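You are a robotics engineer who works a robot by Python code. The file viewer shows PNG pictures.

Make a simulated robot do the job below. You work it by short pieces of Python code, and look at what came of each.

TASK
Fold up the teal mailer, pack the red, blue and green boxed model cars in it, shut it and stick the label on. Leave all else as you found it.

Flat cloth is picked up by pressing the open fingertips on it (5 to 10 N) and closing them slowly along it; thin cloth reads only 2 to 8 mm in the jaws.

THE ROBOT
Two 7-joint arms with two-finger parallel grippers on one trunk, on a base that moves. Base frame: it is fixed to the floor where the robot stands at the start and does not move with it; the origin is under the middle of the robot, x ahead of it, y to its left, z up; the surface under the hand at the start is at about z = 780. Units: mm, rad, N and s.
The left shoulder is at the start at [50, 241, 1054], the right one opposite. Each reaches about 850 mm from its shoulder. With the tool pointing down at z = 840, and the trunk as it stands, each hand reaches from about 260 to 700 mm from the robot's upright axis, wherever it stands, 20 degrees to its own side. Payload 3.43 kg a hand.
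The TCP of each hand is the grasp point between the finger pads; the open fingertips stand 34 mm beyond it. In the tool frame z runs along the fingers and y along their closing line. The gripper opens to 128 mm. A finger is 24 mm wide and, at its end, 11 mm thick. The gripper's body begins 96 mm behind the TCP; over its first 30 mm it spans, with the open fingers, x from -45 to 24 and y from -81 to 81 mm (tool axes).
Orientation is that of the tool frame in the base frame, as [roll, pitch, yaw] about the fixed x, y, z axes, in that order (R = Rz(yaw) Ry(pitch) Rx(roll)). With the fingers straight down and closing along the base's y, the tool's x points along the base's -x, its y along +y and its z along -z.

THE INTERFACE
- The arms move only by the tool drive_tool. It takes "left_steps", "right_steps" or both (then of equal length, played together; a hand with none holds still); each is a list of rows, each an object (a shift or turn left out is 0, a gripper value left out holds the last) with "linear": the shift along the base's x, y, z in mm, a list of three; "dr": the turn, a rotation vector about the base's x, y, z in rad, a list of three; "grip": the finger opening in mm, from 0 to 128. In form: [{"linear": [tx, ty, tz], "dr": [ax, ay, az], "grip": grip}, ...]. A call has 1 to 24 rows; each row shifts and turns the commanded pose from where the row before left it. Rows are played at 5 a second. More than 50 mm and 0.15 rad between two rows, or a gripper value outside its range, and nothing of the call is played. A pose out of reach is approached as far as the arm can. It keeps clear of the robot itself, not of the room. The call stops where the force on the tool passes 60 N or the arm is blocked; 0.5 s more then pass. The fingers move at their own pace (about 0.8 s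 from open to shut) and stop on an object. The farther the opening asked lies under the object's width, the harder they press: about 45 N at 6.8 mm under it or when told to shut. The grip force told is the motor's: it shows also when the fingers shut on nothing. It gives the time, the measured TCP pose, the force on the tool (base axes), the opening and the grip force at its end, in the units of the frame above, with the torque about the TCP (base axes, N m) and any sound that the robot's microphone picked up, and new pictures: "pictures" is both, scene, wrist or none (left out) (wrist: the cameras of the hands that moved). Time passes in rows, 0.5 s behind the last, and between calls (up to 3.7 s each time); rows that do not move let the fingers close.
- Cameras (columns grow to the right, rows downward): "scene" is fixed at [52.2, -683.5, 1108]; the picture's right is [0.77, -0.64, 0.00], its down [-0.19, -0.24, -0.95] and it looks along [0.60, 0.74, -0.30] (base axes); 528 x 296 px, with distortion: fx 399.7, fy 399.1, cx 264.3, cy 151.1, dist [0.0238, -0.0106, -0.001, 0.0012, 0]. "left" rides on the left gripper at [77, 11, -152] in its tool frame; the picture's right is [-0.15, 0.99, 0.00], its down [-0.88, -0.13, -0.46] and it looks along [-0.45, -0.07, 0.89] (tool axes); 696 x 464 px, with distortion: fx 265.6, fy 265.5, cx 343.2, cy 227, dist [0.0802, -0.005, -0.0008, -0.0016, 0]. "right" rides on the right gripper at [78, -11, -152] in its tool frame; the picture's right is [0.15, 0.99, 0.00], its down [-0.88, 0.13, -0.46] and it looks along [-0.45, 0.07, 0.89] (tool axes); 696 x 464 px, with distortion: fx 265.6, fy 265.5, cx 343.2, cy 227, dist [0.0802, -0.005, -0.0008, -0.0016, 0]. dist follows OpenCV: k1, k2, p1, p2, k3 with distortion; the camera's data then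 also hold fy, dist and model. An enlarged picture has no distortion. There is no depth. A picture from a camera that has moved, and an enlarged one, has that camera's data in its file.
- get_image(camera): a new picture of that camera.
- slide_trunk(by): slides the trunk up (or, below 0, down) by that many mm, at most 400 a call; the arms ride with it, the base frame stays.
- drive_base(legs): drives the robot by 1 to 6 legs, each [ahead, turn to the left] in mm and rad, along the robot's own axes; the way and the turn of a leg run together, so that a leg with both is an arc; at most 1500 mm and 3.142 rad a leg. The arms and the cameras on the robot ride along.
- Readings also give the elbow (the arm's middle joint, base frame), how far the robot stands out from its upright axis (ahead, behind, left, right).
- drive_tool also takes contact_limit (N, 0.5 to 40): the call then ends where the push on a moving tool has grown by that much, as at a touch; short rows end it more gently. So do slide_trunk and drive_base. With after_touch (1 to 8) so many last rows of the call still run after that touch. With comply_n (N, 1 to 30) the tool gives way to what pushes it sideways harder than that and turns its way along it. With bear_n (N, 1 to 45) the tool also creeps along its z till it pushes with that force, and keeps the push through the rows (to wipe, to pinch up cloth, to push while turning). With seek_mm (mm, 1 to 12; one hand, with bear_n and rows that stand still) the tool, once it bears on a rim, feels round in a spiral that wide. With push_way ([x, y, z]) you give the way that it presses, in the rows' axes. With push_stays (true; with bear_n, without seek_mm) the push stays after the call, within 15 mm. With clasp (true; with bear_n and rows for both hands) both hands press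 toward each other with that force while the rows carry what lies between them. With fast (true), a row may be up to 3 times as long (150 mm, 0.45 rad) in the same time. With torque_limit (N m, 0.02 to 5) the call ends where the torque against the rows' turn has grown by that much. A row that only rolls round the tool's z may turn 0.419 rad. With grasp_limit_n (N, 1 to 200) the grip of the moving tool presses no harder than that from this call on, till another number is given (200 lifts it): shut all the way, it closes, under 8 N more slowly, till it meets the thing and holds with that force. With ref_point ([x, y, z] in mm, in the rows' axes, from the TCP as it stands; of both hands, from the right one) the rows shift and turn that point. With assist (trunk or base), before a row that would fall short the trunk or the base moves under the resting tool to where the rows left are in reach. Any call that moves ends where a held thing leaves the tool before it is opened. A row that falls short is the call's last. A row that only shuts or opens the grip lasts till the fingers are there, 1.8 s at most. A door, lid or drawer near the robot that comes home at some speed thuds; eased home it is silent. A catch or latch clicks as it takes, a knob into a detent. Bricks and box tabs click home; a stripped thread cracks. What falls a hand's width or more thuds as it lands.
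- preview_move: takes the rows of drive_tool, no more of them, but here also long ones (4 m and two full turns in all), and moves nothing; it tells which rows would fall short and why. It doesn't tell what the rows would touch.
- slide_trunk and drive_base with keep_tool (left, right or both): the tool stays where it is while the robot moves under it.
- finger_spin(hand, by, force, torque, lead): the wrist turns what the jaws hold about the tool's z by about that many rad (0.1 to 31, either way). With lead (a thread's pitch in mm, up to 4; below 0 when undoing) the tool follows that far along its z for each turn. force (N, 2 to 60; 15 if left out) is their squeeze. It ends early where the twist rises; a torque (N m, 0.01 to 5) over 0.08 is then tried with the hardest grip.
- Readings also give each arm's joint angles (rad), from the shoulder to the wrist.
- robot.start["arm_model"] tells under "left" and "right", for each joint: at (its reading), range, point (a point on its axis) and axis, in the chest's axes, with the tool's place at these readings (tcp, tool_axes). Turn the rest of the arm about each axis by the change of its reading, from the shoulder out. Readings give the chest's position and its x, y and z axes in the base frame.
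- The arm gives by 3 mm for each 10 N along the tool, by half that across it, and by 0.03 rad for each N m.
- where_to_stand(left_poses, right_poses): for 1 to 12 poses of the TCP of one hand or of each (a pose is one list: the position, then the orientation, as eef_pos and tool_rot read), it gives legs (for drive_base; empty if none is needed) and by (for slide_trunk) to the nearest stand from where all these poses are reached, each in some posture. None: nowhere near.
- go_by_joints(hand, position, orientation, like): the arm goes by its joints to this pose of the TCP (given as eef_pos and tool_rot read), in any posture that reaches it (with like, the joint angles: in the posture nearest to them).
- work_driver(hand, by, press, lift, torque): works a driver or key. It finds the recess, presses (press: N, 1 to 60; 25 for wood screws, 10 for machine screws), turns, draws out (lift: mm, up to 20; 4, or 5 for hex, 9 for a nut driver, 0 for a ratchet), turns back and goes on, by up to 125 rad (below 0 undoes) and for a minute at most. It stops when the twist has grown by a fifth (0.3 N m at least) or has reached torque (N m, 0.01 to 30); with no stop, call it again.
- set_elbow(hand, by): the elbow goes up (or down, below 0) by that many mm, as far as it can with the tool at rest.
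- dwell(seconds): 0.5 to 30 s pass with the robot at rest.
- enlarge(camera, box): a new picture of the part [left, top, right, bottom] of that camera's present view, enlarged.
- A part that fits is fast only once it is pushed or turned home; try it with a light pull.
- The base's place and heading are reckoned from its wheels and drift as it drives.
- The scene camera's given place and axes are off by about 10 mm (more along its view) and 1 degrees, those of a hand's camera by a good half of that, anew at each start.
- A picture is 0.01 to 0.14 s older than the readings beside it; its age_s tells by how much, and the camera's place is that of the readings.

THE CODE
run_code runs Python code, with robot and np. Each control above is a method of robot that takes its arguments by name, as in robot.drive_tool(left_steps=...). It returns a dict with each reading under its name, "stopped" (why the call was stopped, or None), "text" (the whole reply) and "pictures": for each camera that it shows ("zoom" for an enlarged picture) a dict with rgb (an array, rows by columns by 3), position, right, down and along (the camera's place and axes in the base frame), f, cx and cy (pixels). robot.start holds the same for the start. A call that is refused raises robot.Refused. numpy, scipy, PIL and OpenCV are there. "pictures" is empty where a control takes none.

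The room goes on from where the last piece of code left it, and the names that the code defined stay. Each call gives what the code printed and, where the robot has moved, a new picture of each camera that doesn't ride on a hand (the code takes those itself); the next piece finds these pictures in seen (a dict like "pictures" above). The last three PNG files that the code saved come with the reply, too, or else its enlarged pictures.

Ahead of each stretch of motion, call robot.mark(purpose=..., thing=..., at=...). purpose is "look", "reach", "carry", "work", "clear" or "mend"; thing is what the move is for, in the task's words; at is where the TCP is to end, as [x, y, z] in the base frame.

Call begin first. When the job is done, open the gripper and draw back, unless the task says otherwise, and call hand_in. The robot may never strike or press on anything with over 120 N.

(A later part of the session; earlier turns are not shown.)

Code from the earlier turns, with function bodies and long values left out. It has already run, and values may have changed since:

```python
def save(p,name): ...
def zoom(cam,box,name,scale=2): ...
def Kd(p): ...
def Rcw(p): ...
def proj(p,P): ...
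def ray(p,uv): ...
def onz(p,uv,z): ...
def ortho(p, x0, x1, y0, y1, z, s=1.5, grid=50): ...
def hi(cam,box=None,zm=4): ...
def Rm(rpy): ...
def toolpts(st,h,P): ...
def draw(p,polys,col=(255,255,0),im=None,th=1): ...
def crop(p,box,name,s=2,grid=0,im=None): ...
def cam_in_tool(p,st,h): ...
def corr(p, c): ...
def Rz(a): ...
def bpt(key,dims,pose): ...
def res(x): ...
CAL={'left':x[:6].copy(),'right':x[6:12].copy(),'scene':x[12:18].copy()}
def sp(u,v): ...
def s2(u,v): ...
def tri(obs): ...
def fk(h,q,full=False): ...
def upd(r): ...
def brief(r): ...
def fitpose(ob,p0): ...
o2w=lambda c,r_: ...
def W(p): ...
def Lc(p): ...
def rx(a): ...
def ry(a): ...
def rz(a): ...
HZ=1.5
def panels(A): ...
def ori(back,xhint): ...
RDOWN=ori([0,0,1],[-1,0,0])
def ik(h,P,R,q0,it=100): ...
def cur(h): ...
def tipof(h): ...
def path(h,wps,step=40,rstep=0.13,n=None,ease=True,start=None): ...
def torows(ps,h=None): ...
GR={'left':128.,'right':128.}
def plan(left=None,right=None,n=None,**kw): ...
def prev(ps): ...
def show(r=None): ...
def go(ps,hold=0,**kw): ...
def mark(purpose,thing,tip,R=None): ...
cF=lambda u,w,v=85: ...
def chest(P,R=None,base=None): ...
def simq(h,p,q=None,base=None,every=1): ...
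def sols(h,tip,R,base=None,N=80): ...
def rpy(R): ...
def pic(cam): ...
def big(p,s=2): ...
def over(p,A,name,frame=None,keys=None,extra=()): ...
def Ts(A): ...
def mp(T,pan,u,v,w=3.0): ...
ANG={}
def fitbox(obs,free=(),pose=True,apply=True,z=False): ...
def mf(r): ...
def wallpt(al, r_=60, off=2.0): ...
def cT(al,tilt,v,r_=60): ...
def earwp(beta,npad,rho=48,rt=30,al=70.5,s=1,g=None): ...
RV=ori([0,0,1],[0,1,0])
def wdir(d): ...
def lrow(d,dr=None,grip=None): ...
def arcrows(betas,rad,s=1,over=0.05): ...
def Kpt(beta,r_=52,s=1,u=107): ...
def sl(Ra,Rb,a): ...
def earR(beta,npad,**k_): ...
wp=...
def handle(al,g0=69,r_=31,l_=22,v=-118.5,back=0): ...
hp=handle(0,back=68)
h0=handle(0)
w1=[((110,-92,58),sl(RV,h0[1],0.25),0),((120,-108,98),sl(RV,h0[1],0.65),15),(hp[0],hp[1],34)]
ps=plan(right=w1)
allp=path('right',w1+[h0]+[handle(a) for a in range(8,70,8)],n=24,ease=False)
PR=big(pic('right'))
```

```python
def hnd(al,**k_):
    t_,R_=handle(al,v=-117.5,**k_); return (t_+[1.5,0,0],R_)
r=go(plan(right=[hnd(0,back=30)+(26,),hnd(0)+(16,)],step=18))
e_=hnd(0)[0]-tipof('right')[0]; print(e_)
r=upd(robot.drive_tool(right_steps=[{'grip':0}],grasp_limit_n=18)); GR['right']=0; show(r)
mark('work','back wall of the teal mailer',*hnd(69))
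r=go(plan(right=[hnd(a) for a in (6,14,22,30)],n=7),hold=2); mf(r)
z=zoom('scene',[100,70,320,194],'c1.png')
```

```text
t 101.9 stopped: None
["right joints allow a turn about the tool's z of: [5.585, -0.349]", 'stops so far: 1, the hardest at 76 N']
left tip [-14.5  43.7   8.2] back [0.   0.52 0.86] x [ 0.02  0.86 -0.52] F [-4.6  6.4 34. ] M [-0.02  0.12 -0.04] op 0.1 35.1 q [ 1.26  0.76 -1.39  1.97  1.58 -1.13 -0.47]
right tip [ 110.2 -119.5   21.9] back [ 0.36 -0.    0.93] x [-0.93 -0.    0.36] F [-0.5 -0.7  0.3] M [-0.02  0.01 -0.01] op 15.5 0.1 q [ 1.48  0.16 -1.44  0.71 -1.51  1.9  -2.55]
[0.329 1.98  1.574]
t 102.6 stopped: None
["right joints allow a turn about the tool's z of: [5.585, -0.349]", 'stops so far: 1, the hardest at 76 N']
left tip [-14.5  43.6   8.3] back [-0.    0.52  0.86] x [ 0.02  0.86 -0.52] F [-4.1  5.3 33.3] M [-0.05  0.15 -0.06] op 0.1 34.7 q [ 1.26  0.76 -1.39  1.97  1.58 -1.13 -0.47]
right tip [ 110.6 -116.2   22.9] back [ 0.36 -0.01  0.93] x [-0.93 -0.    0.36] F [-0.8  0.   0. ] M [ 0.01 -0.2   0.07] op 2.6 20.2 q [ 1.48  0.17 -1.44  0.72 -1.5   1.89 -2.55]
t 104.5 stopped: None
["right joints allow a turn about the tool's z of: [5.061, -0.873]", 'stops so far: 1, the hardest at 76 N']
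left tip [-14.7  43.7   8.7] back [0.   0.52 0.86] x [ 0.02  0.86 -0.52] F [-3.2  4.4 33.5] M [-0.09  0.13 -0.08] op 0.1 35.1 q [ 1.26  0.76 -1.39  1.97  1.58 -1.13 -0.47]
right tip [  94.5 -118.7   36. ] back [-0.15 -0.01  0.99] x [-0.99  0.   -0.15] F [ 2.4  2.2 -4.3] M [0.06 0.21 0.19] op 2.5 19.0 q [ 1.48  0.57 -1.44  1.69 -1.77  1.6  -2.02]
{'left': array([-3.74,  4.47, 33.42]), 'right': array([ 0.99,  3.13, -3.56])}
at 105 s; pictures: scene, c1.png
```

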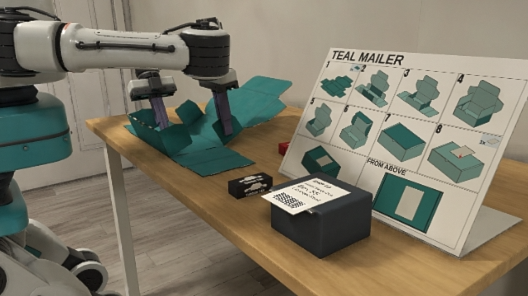

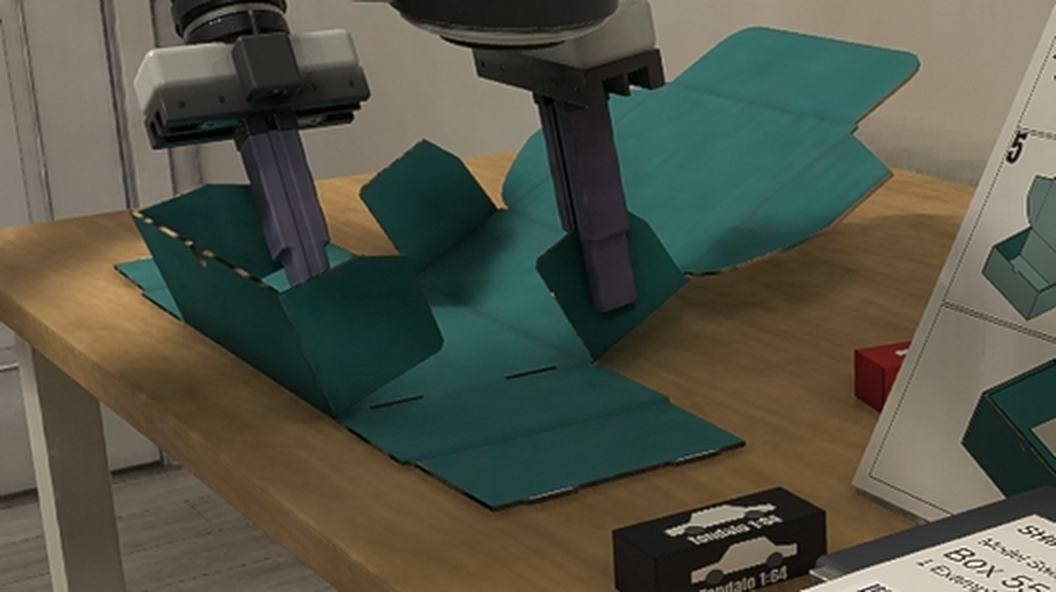

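```python
r=go(plan(right=[hnd(a) for a in (38,46,54,62,69)],n=8),hold=2); mf(r)
ANG.update(B=69)
PR=big(pic('right')); over(PR,ANG,'c1.png',keys=['base','Sr','BEr','B','FEr','BEl','FEl'])
PL=big(pic('left')); over(PL,ANG,'c2.png',keys=['F','base','FEl','B','lid','Wl','BEl'])
z=zoom('scene',[100,40,340,175],'c3.png')
```

```text
t 106.6 stopped: None
["right joints allow a turn about the tool's z of: [4.712, -2.269]", 'stops so far: 1, the hardest at 76 N']
left tip [-14.7  43.6   8.7] back [0.   0.52 0.86] x [ 0.02  0.86 -0.52] F [-5.7  4.7 32.7] M [-0.09  0.13 -0.02] op 0.1 34.7 q [ 1.26  0.76 -1.39  1.97  1.58 -1.13 -0.47]
right tip [  70.3 -117.6   38.4] back [-0.75  0.01  0.66] x [-0.66  0.   -0.75] F [ 4.5  0.7 -3. ] M [0.03 0.1  0.06] op 2.5 19.4 q [ 1.37  0.7  -1.69  2.34 -2.69  1.61 -1.45]
{'left': array([-4.32,  3.89, 33.26]), 'right': array([ 4.21,  1.31, -2.94])}
at 107 s; pictures: scene, c1.png, c2.png, c3.png
```

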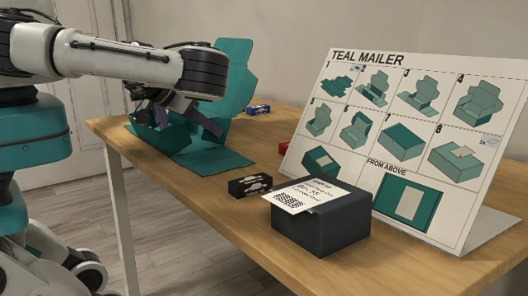

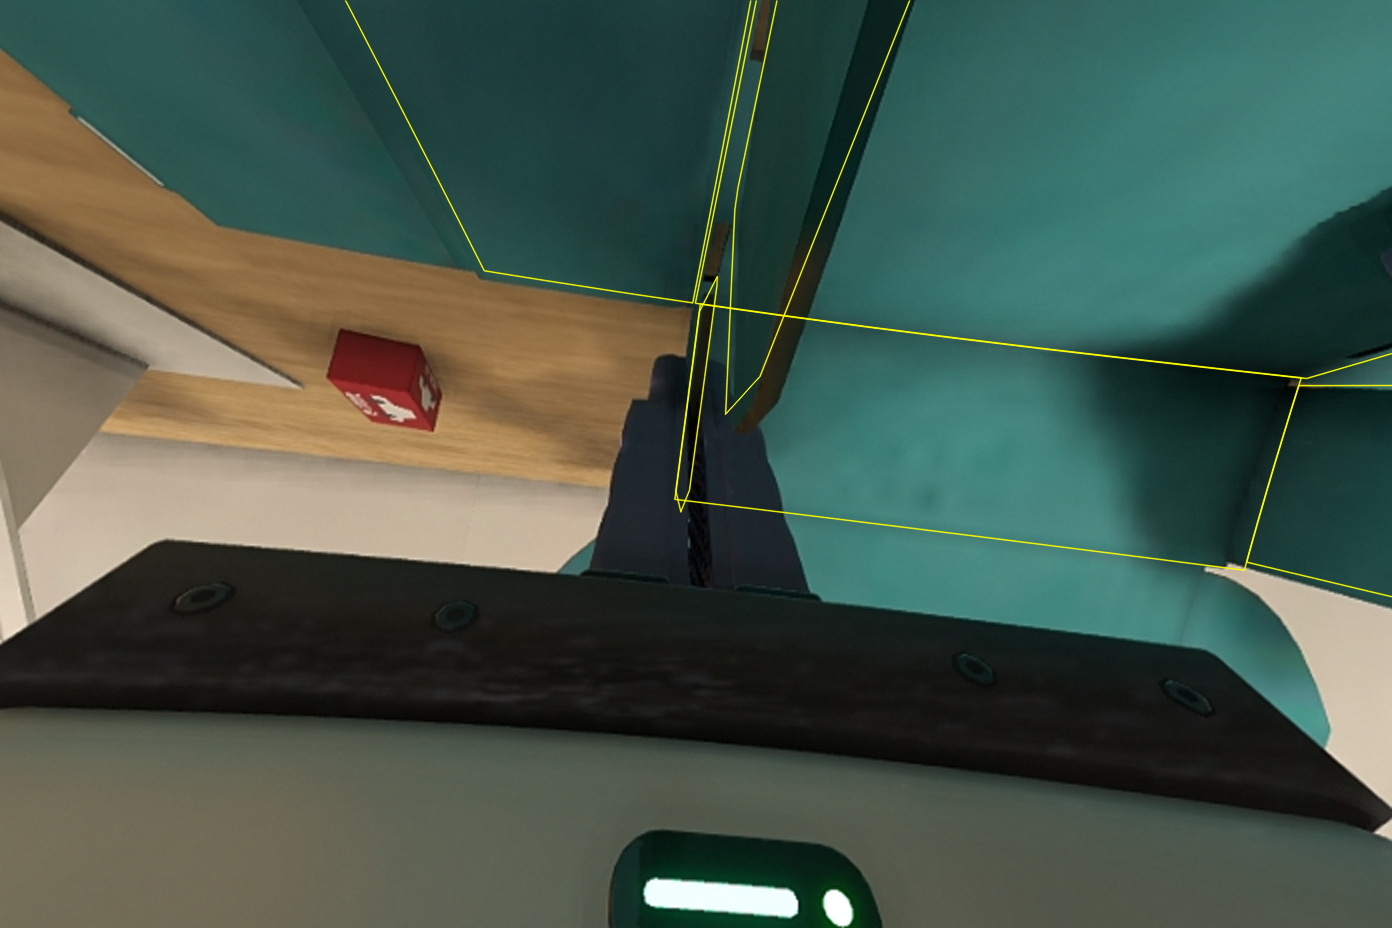

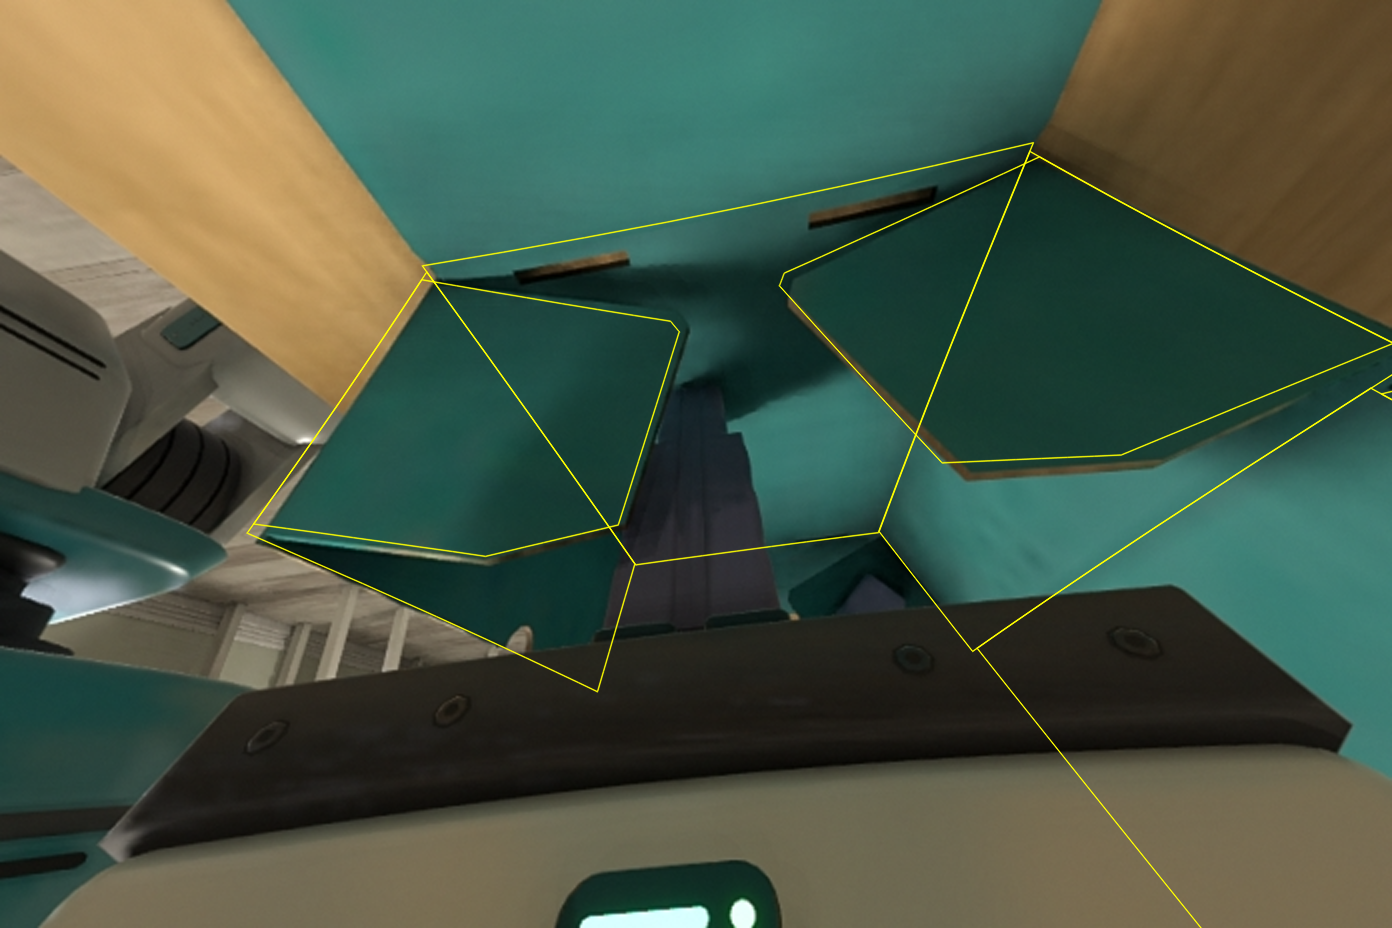

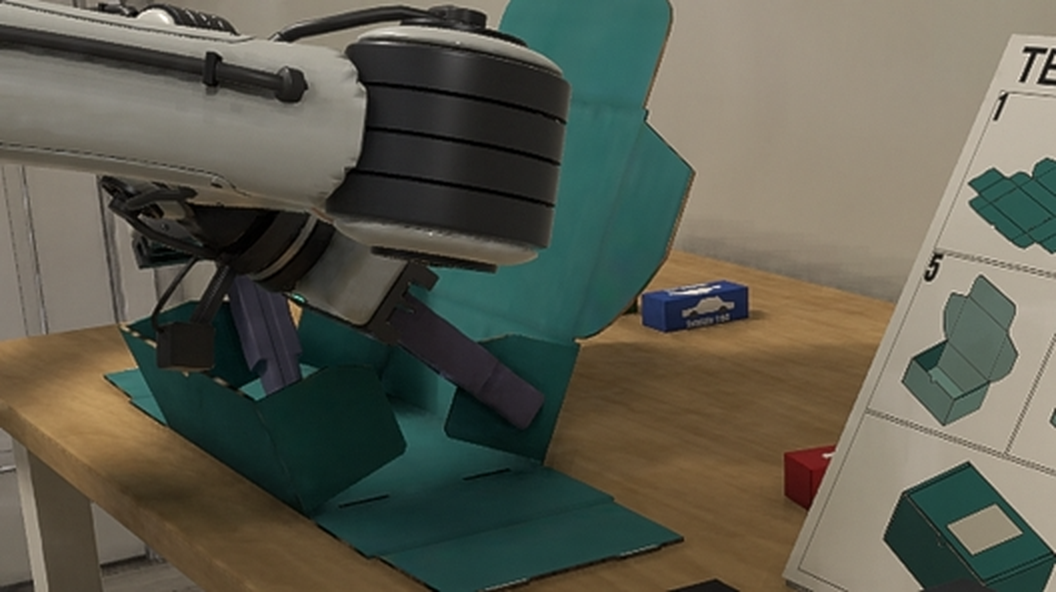

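```python
fitbox([(PL,('base',-56.4,114.3),(517,277)),(PL,('base',-24.8,114.3),(627,258)),(PL,('base',24.8,114.3),(810,221)),(PL,('base',56.4,114.3),(935,193)),
 (PL,('F',-155,118,1.5),(258,540)),(PL,('FEl',-138,190,1.5),(622,530)),(PL,('FEl',-150,166,1.5),(490,562)),(PL,('FEl',-83,190,0),(689,328)),
 (PL,('BEl',138,190,1.5),(966,477)),(PL,('BEl',150,166,1.5),(1160,464)),(PL,('BEl',83,190,1.5),(787,297)),
 (PR,('base',56.4,-114.3),(711,281)),(PR,('base',24.8,-114.3),(722,226)),(PR,('base',-24.8,-114.3),(757,60)),(PR,('Sr',78,-200.6),(479,279)),(PR,('Ir',71,-283.5),(215,224)),(PR,('B',156.5,118),(1243,568))],free=['F','FEl','BEl','B'])
T=Ts(ANG)
for n_,a in (('FEl',(-138,190)),('FEl',(-150,166)),('BEl',(138,190)),('BEl',(150,166))): print(n_,mp(T,n_,*a,1.5).round(1))
T=Ts(dict(ANG,F=91,B=90))
for n_,a in (('FEl',(-138,190)),('FEl',(-150,166)),('BEl',(138,190)),('BEl',(150,166))): print(n_,mp(T,n_,*a,1.5).round(1))
```

```text
shift [ 2.  -1.9  0. ] dyaw deg 0.37 {'F': np.float64(71.3), 'FEl': np.float64(96.8), 'BEl': np.float64(88.5), 'B': np.float64(66.9)} res mm [0.8 0.4 0.5 0.8 1.1 0.2 0.4 1.3 0.6 3.3 0.4 0.2 1.4 1.7 0.5 2.5 5.8]
FEl [-29.5 109.5  81.3]
FEl [-56.  112.3  85. ]
BEl [ 35.3 119.9  84.9]
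BEl [ 62.1 119.3  86.5]
FEl [ -5.5 109.5  60.2]
FEl [-29.1 112.3  72.7]
BEl [  6.  119.9  61.5]
BEl [ 30.  119.3  73.5]
at 107 s; pictures: none, as the robot has not moved
```

```python
def H1(aF,aB,dF,dB,v=115.0):
    T=Ts(dict(ANG,F=aF,B=aB)); c=np.array([-12,-24])/26.8
    pf=mp(T,'FEl',-138+c[0]*dF,190+c[1]*dF,1.5); pb=mp(T,'BEl',138-c[0]*dB,190+c[1]*dB,1.5)
    d=pb-pf; tilt=np.degrees(np.arctan2(d[2],d[0])); m=(pf+pb)/2; m[1]=v
    return m,ry(-tilt)@RV,max(np.hypot(d[0],d[2])-17,0),tilt
for a in [(71.3,66.9,13,13),(78,75,12,12),(85,83,11,11),(91,90,10,10)]: print(H1(*a)[0].round(1),H1(*a)[2:])
m0,R0_,g0_,_=H1(71.3,66.9,13,13)
mark('reach','left ears of the teal mailer (hold both walls upright)',m0,R0_)
r=go(plan(left=[(tipof('left')[0]+[3,6,40],rx(-26)@RV,0)],n=3,ease=False))
r=go(plan(left=[((-4,66,75),rx(-18)@RV,0),((0,92,108),rx(-8)@RV,30),(m0+[0,0,11],R0_,g0_)],step=22),hold=1)
PL=big(pic('left')); over(PL,ANG,'c2.png',keys=['F','base','FEl','B','lid','Wl','BEl'])
```

```text
[  3.  115.   84.4] (np.float64(73.69335068206779), np.float64(1.6759250978157958))
[  1.8 115.   79.3] (np.float64(50.91105967544807), np.float64(2.0270872849536095))
[  1.  115.   72.5] (np.float64(29.466923741272552), np.float64(2.4119048918767994))
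[  0.3 115.   65.4] (np.float64(12.27732016502868), np.float64(2.1579964940662175))
t 107.6 stopped: None
["left joints allow a turn about the tool's z of: [2.618, -3.316]", 'stops so far: 1, the hardest at 76 N']
left tip [-14.7  51.3  32.9] back [-0.    0.43  0.9 ] x [-0.01  0.9  -0.43] F [ 0.1 -0.2 -0.8] M [-0.01  0.01  0.03] op 0.1 34.2 q [ 1.35  0.71 -1.38  1.97  1.59 -1.27 -0.35]
right tip [  67.1 -116.1   38.4] back [-0.74  0.01  0.67] x [-0.67  0.01 -0.74] F [ 0.5 -1.3  1.2] M [ 0.06  0.15 -0.04] op 2.5 19.3 q [ 1.37  0.7  -1.68  2.34 -2.68  1.62 -1.45]
t 109.4 stopped: None
["left joints allow a turn about the tool's z of: [2.618, -3.316]", 'stops so far: 1, the hardest at 76 N']
left tip [  4.  116.6  94.9] back [-0.02  0.    1.  ] x [0. 1. 0.] F [-0.7  0.1 -0.4] M [0.01 0.04 0.03] op 74.0 0.1 q [ 1.66  0.54 -1.42  1.84  1.67 -1.73 -0.27]
right tip [  67.  -115.9   38.5] back [-0.74  0.01  0.67] x [-0.67  0.01 -0.74] F [ 0.  -0.3  2.8] M [ 0.01  0.14 -0.03] op 2.5 18.9 q [ 1.39  0.7  -1.66  2.35 -2.65  1.63 -1.46]
at 109 s; pictures: scene, c2.png
```

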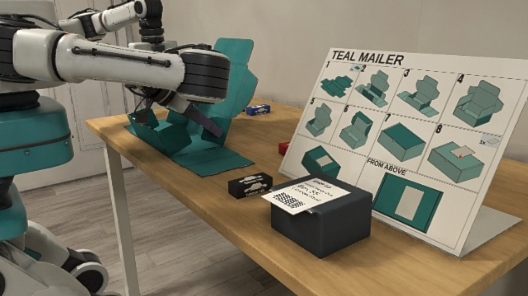

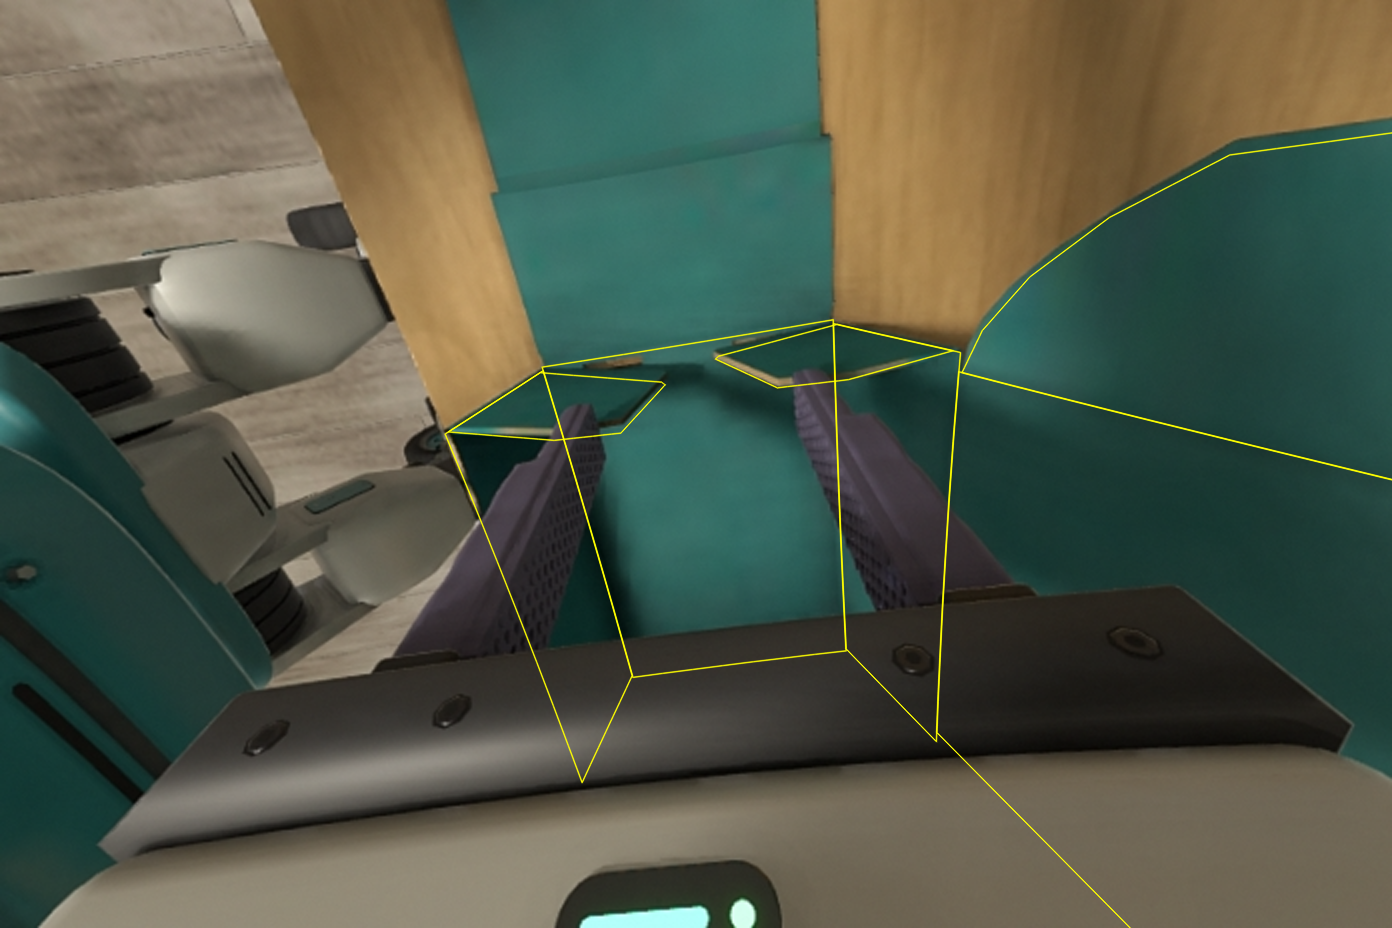

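```python
r=go(plan(left=[(m0+[0,0,-4],R0_,g0_)],n=6,ease=False),contact_limit=4)
z=zoom('left',[240,150,440,283],'c1.png',1)
z=zoom('scene',[110,70,260,154],'c2.png',2)
```

```text
t 111.0 stopped: stopped in row 6 (left hand): the force on the tool changed by as much as was asked; the commanded pose now lies on the row's line, as far along as the tool got
["left joints allow a turn about the tool's z of: [2.618, -3.316]", 'stops so far: 1, the hardest at 76 N', "stopped in row 6 (left hand): the force on the tool changed by as much as was asked; the commanded pose now lies on the row's line, as far along as the tool got"]
left tip [  2.2 116.8  86.5] back [-0.02  0.    1.  ] x [ 0.  1. -0.] F [ 0.1 -0.9  1.1] M [ 0.03  0.02 -0.01] op 74.0 0.1 q [ 1.64  0.54 -1.43  1.85  1.66 -1.72 -0.27]
right tip [  68.1 -116.6   39.4] back [-0.74  0.01  0.67] x [-0.67  0.01 -0.74] F [ 1.2 -1.   1.5] M [ 0.05  0.1  -0.02] op 2.5 19.4 q [ 1.39  0.7  -1.66  2.35 -2.65  1.63 -1.46]
at 111 s; pictures: scene, c1.png, c2.png
```

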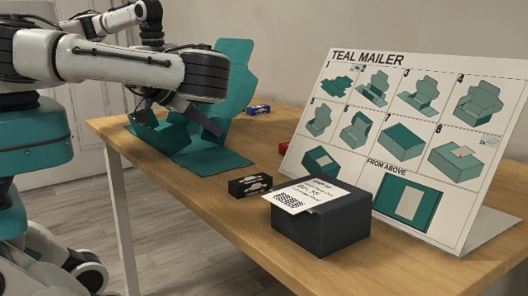

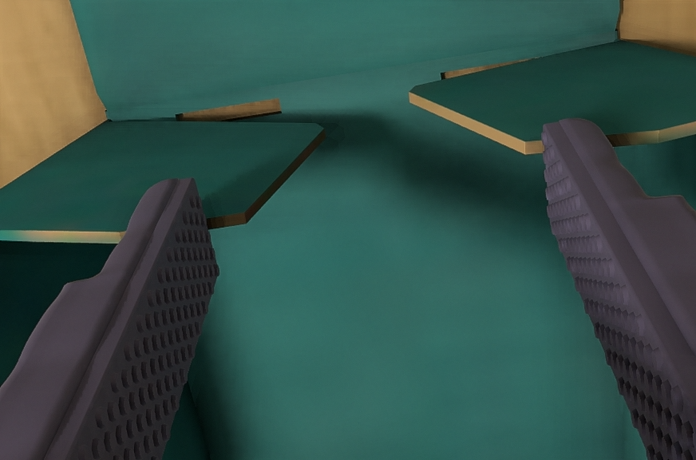

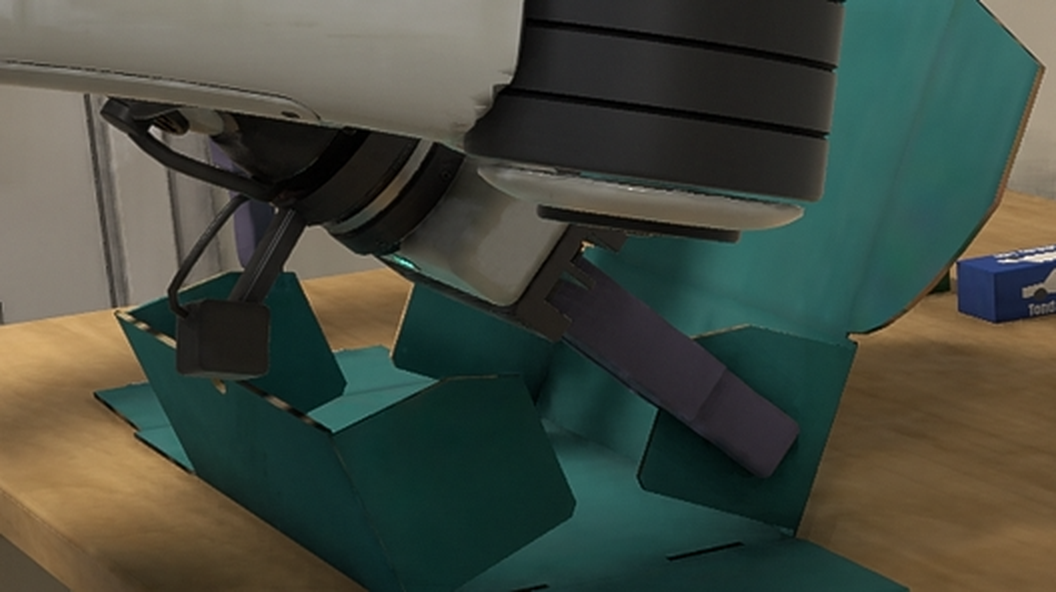

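```python
mark('work','left ears of the teal mailer (hold both walls upright)',H1(91,90,10,10)[0],R0_)
r=upd(robot.drive_tool(left_steps=[lrow([0,-0.7,-1.5]),lrow([0,-0.5,-1]),{}],right_steps=[{},{},{'grip':24}],grasp_limit_n=200)); GR['right']=24; show(r)
z=zoom('left',[240,150,440,283],'c1.png',1)
```

```text
t 112.9 stopped: None
["left joints allow a turn about the tool's z of: [2.618, -3.316]", "right joints allow a turn about the tool's z of: [4.887, -2.269]", 'stops so far: 1, the hardest at 76 N']
left tip [  2.9 115.2  87.5] back [-0.03  0.    1.  ] x [0. 1. 0.] F [0.4 0.7 6.7] M [ 0.08 -0.17  0.  ] op 74.1 0.5 q [ 1.64  0.54 -1.43  1.85  1.65 -1.72 -0.26]
right tip [  67.6 -117.    40.7] back [-0.74  0.01  0.67] x [-0.67  0.01 -0.74] F [ 0.4 -1.  -0.7] M [0.05 0.02 0.01] op 24.2 0.0 q [ 1.39  0.7  -1.66  2.36 -2.64  1.63 -1.46]
at 113 s; pictures: scene, c1.png
```

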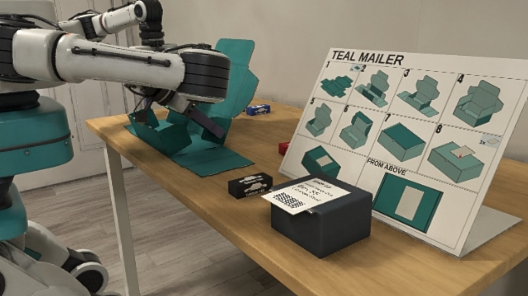

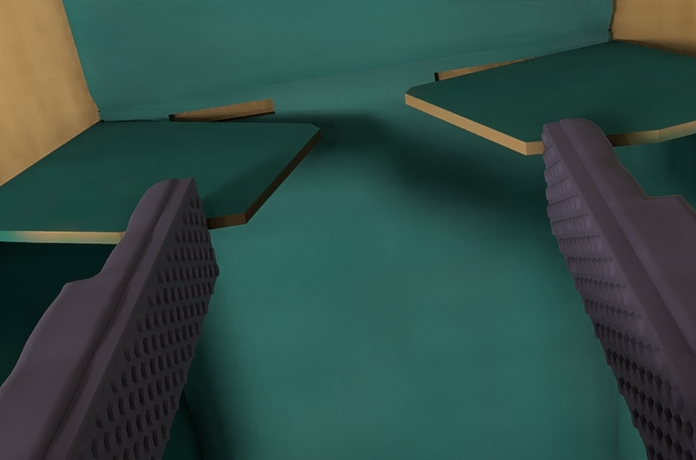

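```python
Rn=tipof('right')[1]
wp=[((36,-117.5,76),ry(-40)@RDOWN,28),((12,-124,110),ry(-24)@RDOWN,28),((-6,-215,108),sl(RDOWN,RV,0.45),0),((-12,-290,55),sl(RDOWN,RV,0.9),0),((-12,-304,9),RV,0)]
ps=plan(right=wp,step=35); pr=prev(ps)
mark('reach','right side flap of the teal mailer',(-12,-304,0),RV)
if 'every row' in pr['text']:
    r=go(ps)
    mark('work','left ears of the teal mailer (hold both walls upright)',H1(91,90,10,10)[0],R0_)
    wl=[]
    for a,dz,dg in [((72,70,13,12),1.0,-2),((76,75,13,12),0.7,-3),((81,80,12,11),0.5,-3),((86,85,12,10),0.5,-3)]:
        m_,R_,g_,_=H1(*a); wl.append((m_+[0,0,dz],R_,g_+dg))
    print([(w_[0].round(1),round(w_[2])) for w_ in wl])
    ps=plan(left=wl,n=8,ease=False); r=go(ps,hold=2); mf(r)
    z=zoom('left',[240,150,440,283],'c1.png',1)
    PR=big(pic('right')); over(PR,dict(ANG,F=86,B=85),'c2.png',keys=['base','Sr','Ir','BEr','FEr'])
```

```text
{'right': 19} every row is in reach
t 117.2 stopped: None
["right joints allow a turn about the tool's z of: [3.665, -2.269]", 'stops so far: 1, the hardest at 76 N']
left tip [  3.2 114.8  87.5] back [-0.03 -0.    1.  ] x [-0.  1.  0.] F [ 0.7 -0.6  6.5] M [ 0.01 -0.14  0.02] op 74.1 0.7 q [ 1.64  0.54 -1.43  1.85  1.64 -1.72 -0.26]
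right tip [ -12.9 -304.9    8. ] back [-0.  0.  1.] x [-0.  1. -0.] F [-0.1  0.4  0.4] M [-0.01 -0.01 -0.01] op 0.0 34.9 q [ 1.45  1.19 -1.46  2.01 -1.61  1.59 -0.74]
[(array([  0.7, 115. ,  84.2]), 65), (array([  0. , 115. ,  80.9]), 52), (array([ -0. , 115. ,  76.4]), 36), (array([ -0.5, 115. ,  71.6]), 23)]
t 119.3 stopped: None
["left joints allow a turn about the tool's z of: [2.618, -3.316]", 'stops so far: 1, the hardest at 76 N']
left tip [ -0.7 114.   74.8] back [-0.02  0.01  1.  ] x [-0.    1.   -0.01] F [-1.4 -0.2 15.9] M [ 0.04 -0.11  0.03] op 21.8 0.2 q [ 1.61  0.55 -1.44  1.85  1.64 -1.7  -0.27]
right tip [ -12.9 -305.     8.4] back [-0.  0.  1.] x [-0.  1. -0.] F [-0.   0.1  0.3] M [-0.01 -0.03 -0.01] op 0.0 35.0 q [ 1.45  1.19 -1.46  2.01 -1.61  1.59 -0.75]
{'left': array([-0.06,  0.25, 15.79]), 'right': array([ 0.11,  0.07, -0.17])}
at 119 s; pictures: scene, c1.png, c2.png
```

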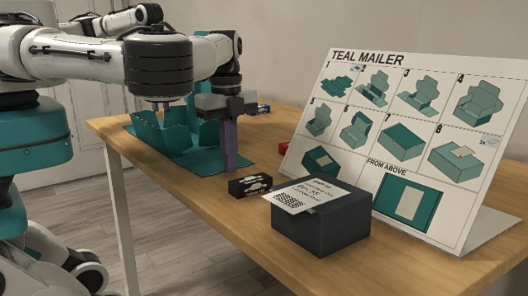

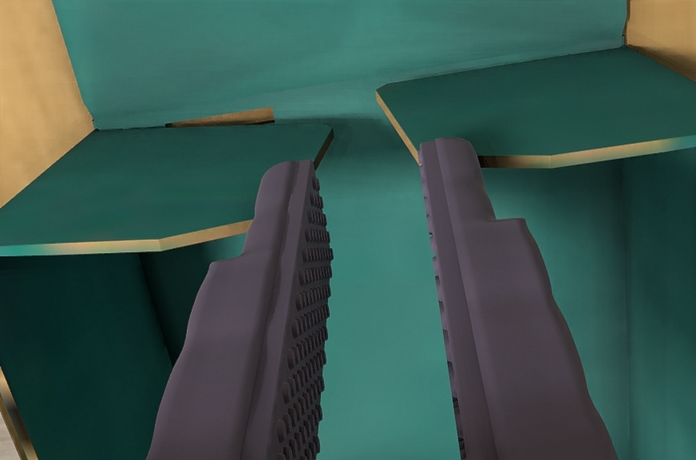

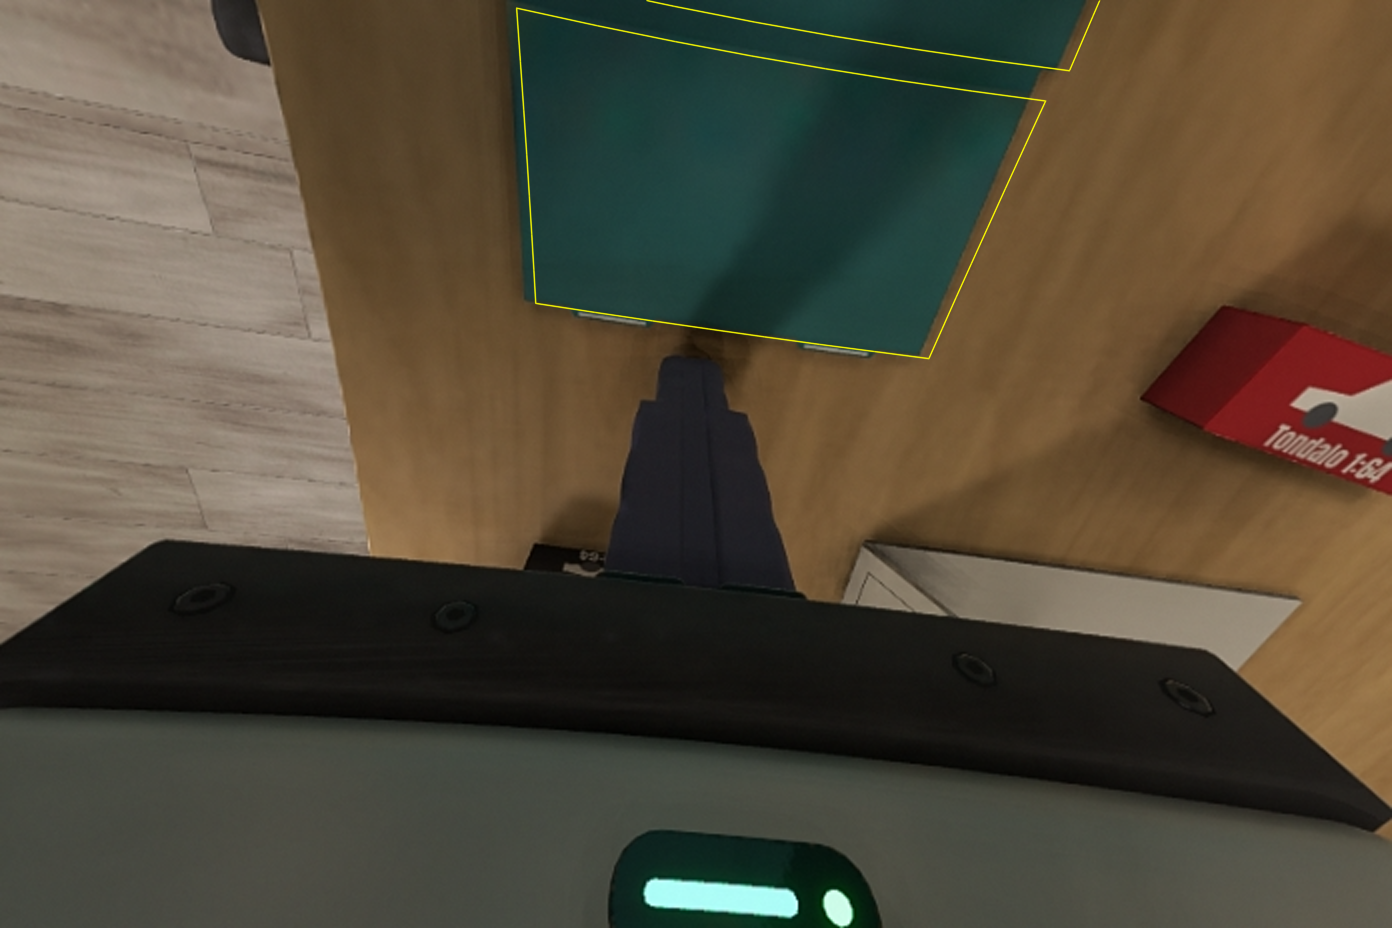

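```python
zc=corr(z,CAL['left'])
ANG.update(F=84,B=82)
fitbox([(zc,('base',-56.4,116.3),(166,125)),(zc,('base',-24.8,116.3),(274,108)),(zc,('Sl',78,121),(627,44)),(zc,('Sl',-78,121),(93,128)),
 (zc,('FEl',-150,166,1.5),(160,246)),(zc,('FEl',-83,190,0),(333,127)),(zc,('BEl',150,166,1.5),(550,162)),(zc,('BEl',83,190,0),(377,89)),
 (PR,('Ir',-71,-283.5),(525,300)),(PR,('Ir',71,-283.5),(920,357))],free=['F','B','FEl','BEl'],apply=False)
```

```text
shift [-1.9 -1.9  0. ] dyaw deg -0.23 {'F': np.float64(79.3), 'B': np.float64(81.7), 'FEl': np.float64(94.8), 'BEl': np.float64(88.4)} res mm [0.2 0.4 1.6 2.4 0.5 1.1 0.1 1.3 2.7 2.9]
at 119 s; pictures: none, as the robot has not moved
```

```python
r=upd(robot.drive_tool(left_steps=[lrow([-0.3,0.3,-1],grip=17),lrow([0,0,-2.5],grip=12),lrow([0,0,-2.5],grip=8),lrow([0,0,-2.5]),{},{}])); GR['left']=8; show(r); mf(r)
z=zoom('left',[240,150,440,283],'c1.png',1)
z2=zoom('scene',[110,90,260,174],'c2.png',2)
```

```text
t 120.6 stopped: None
["left joints allow a turn about the tool's z of: [2.618, -3.316]", 'stops so far: 1, the hardest at 76 N']
left tip [  0.1 114.3  68.8] back [-0.01  0.    1.  ] x [-0.  1. -0.] F [-0.9  1.  20.8] M [ 0.05 -0.08  0.09] op 6.8 0.0 q [ 1.6   0.54 -1.44  1.85  1.63 -1.7  -0.27]
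right tip [ -13.1 -305.     8.4] back [-0.  0.  1.] x [-0.  1. -0.] F [ 0.8  0.1 -0.8] M [ 0.01 -0.01  0.02] op 0.0 34.7 q [ 1.45  1.19 -1.46  2.01 -1.61  1.59 -0.75]
{'left': array([-0.86,  0.79, 21.25]), 'right': array([ 0.  ,  0.4 , -0.22])}
at 121 s; pictures: scene, c1.png, c2.png
```

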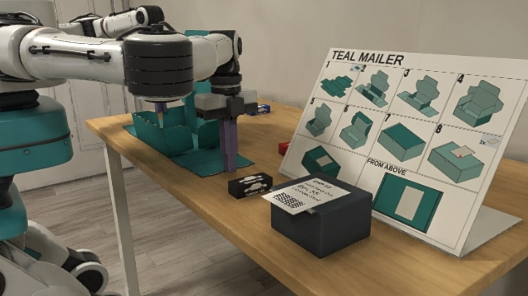

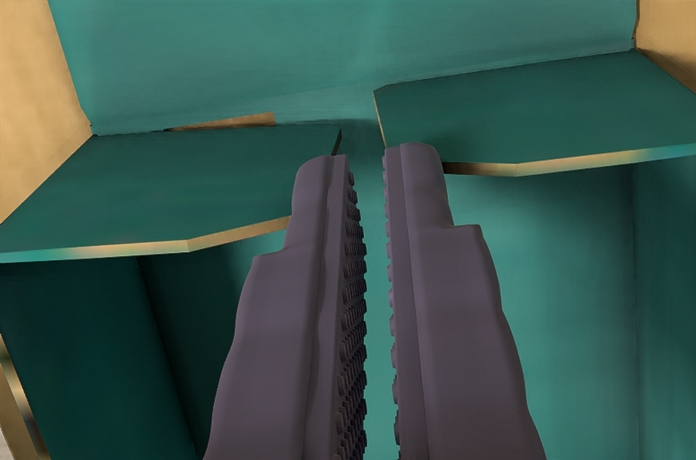

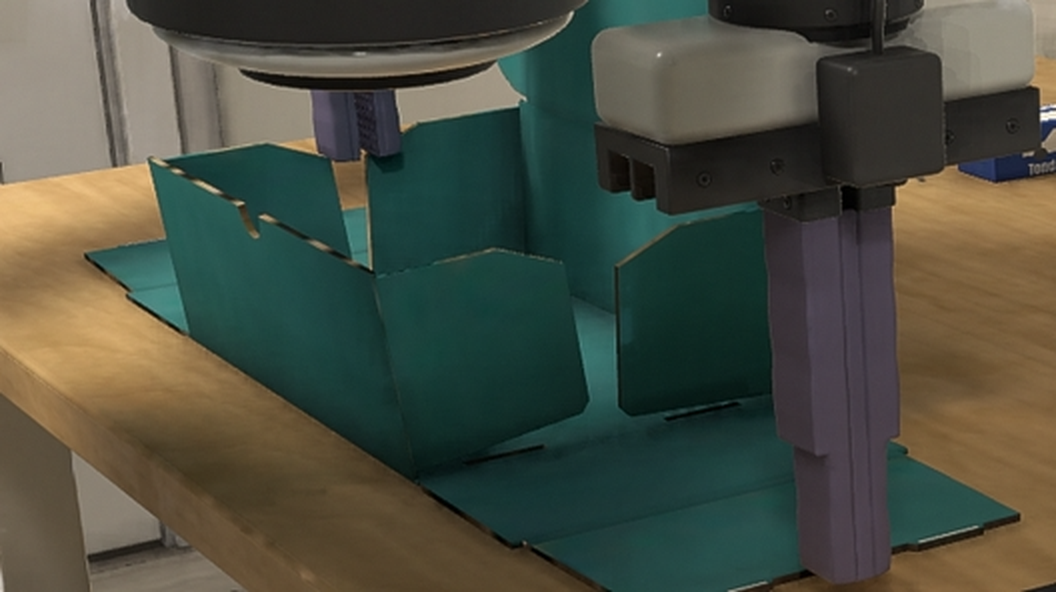

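```python
r=upd(robot.drive_tool(left_steps=[lrow([0.3,0,-0.5],grip=0),lrow([0.3,0,-2]),lrow([0,0,-2]),{},{}])); GR['left']=0; show(r); mf(r)
r=upd(robot.drive_tool(left_steps=[{}]*5,bear_n=36,push_way=[0,0,-1],push_stays=True)); show(r)
z=zoom('left',[240,150,440,283],'c1.png',1)
z2=zoom('scene',[110,90,260,174],'c2.png',2)
```

```text
t 122.2 stopped: None
["left joints allow a turn about the tool's z of: [2.618, -3.316]", 'stops so far: 1, the hardest at 76 N']
left tip [ -0.9 114.3  63.1] back [-0.01  0.    1.  ] x [-0.  1. -0.] F [-2.5  0.7 16.7] M [ 0.13 -0.05  0.03] op 0.0 35.3 q [ 1.59  0.54 -1.45  1.85  1.62 -1.69 -0.27]
right tip [ -13.1 -305.     8.5] back [-0.  0.  1.] x [-0.  1. -0.] F [0.6 0.4 0.4] M [-0.03 -0.   -0.04] op 0.0 35.2 q [ 1.45  1.19 -1.46  2.01 -1.61  1.59 -0.75]
{'left': array([-2.74,  0.82, 17.67]), 'right': array([0.23, 0.11, 0.25])}
t 123.4 stopped: None
["left joints allow a turn about the tool's z of: [2.618, -3.142]", 'stops so far: 1, the hardest at 76 N']
left tip [  0.1 114.3  61.4] back [-0.02 -0.    1.  ] x [-0.  1.  0.] F [-4.9  3.  36.1] M [ 0.33 -0.2   0.06] op 0.0 34.7 q [ 1.58  0.54 -1.45  1.86  1.6  -1.68 -0.26]
right tip [ -14.9 -304.1    9.3] back [-0.  0.  1.] x [-0.  1. -0.] F [ 0.3  0.1 -0.2] M [-0.    0.02 -0.01] op 0.0 35.5 q [ 1.45  1.19 -1.46  2.01 -1.61  1.59 -0.75]
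at 123 s; pictures: scene, c1.png, c2.png
```

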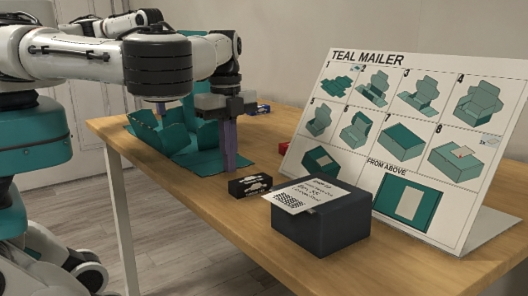

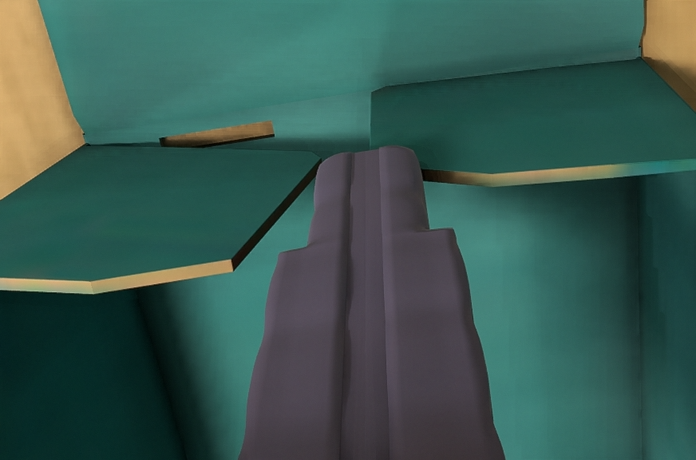

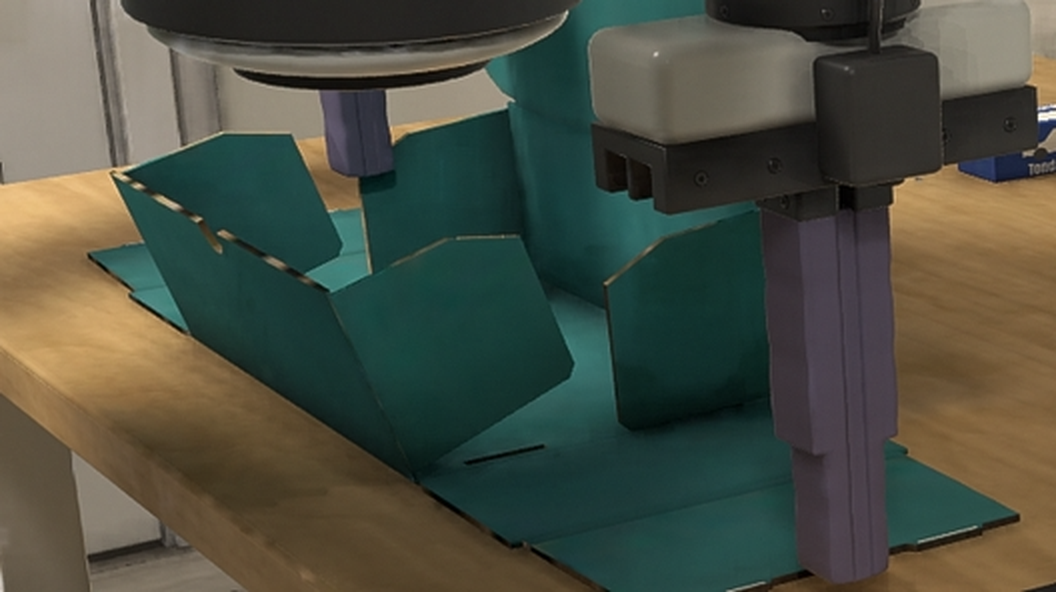

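```python
mark('mend','left ears of the teal mailer (hold both walls upright)',(3,114,85),RV)
r=upd(robot.drive_tool(left_steps=[lrow([0,0,4]),lrow([0,0,3]),{},{},{}],bear_n=6,push_way=[0,0,-1])); show(r)
t0,_=tipof('left')
rows=[lrow([3.5,0,2.3]),lrow([6,0,3.8]),lrow([7,0,4.3]),lrow([7,0,4]),lrow([7,0,3.6]),lrow([6,0,2.8]),lrow([3,0,1.2])]
r=upd(robot.drive_tool(left_steps=rows)); show(r)
PL=big(pic('left')); ANG.update(F=72,B=70); over(PL,ANG,'c2.png',keys=['F','base','FEl','B','lid','Wl','BEl'])
z=zoom('left',[200,130,440,290],'c1.png',2)
```

```text
t 124.6 stopped: None
["left joints allow a turn about the tool's z of: [2.618, -3.316]", 'stops so far: 1, the hardest at 76 N']
left tip [ -1.1 113.3  64.8] back [-0.  0.  1.] x [ 0.  1. -0.] F [-1.2 -0.2  5.5] M [ 0.04 -0.04 -0.02] op 0.0 35.1 q [ 1.59  0.54 -1.44  1.85  1.62 -1.7  -0.27]
right tip [ -14.5 -304.5    8.7] back [-0.  0.  1.] x [-0.  1. -0.] F [ 0.2 -0.3 -0.9] M [-0.02 -0.   -0.02] op 0.0 35.2 q [ 1.45  1.19 -1.46  2.01 -1.61  1.59 -0.75]
t 126.3 stopped: None
["left joints allow a turn about the tool's z of: [2.618, -3.316]", 'stops so far: 1, the hardest at 76 N']
left tip [ 37.2 115.2  84.8] back [-0.  0.  1.] x [ 0.  1. -0.] F [-1.3 -0.   3.9] M [0.05 0.02 0.03] op 0.0 34.9 q [ 1.62  0.48 -1.42  1.67  1.63 -1.74 -0.39]
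right tip [ -14.5 -304.4    8.3] back [-0.  0.  1.] x [-0.  1. -0.] F [ 0.2  0.5 -0.1] M [-0.01  0.01 -0.02] op 0.0 34.7 q [ 1.45  1.19 -1.46  2.01 -1.61  1.59 -0.75]
at 126 s; pictures: scene, c2.png, c1.png
```

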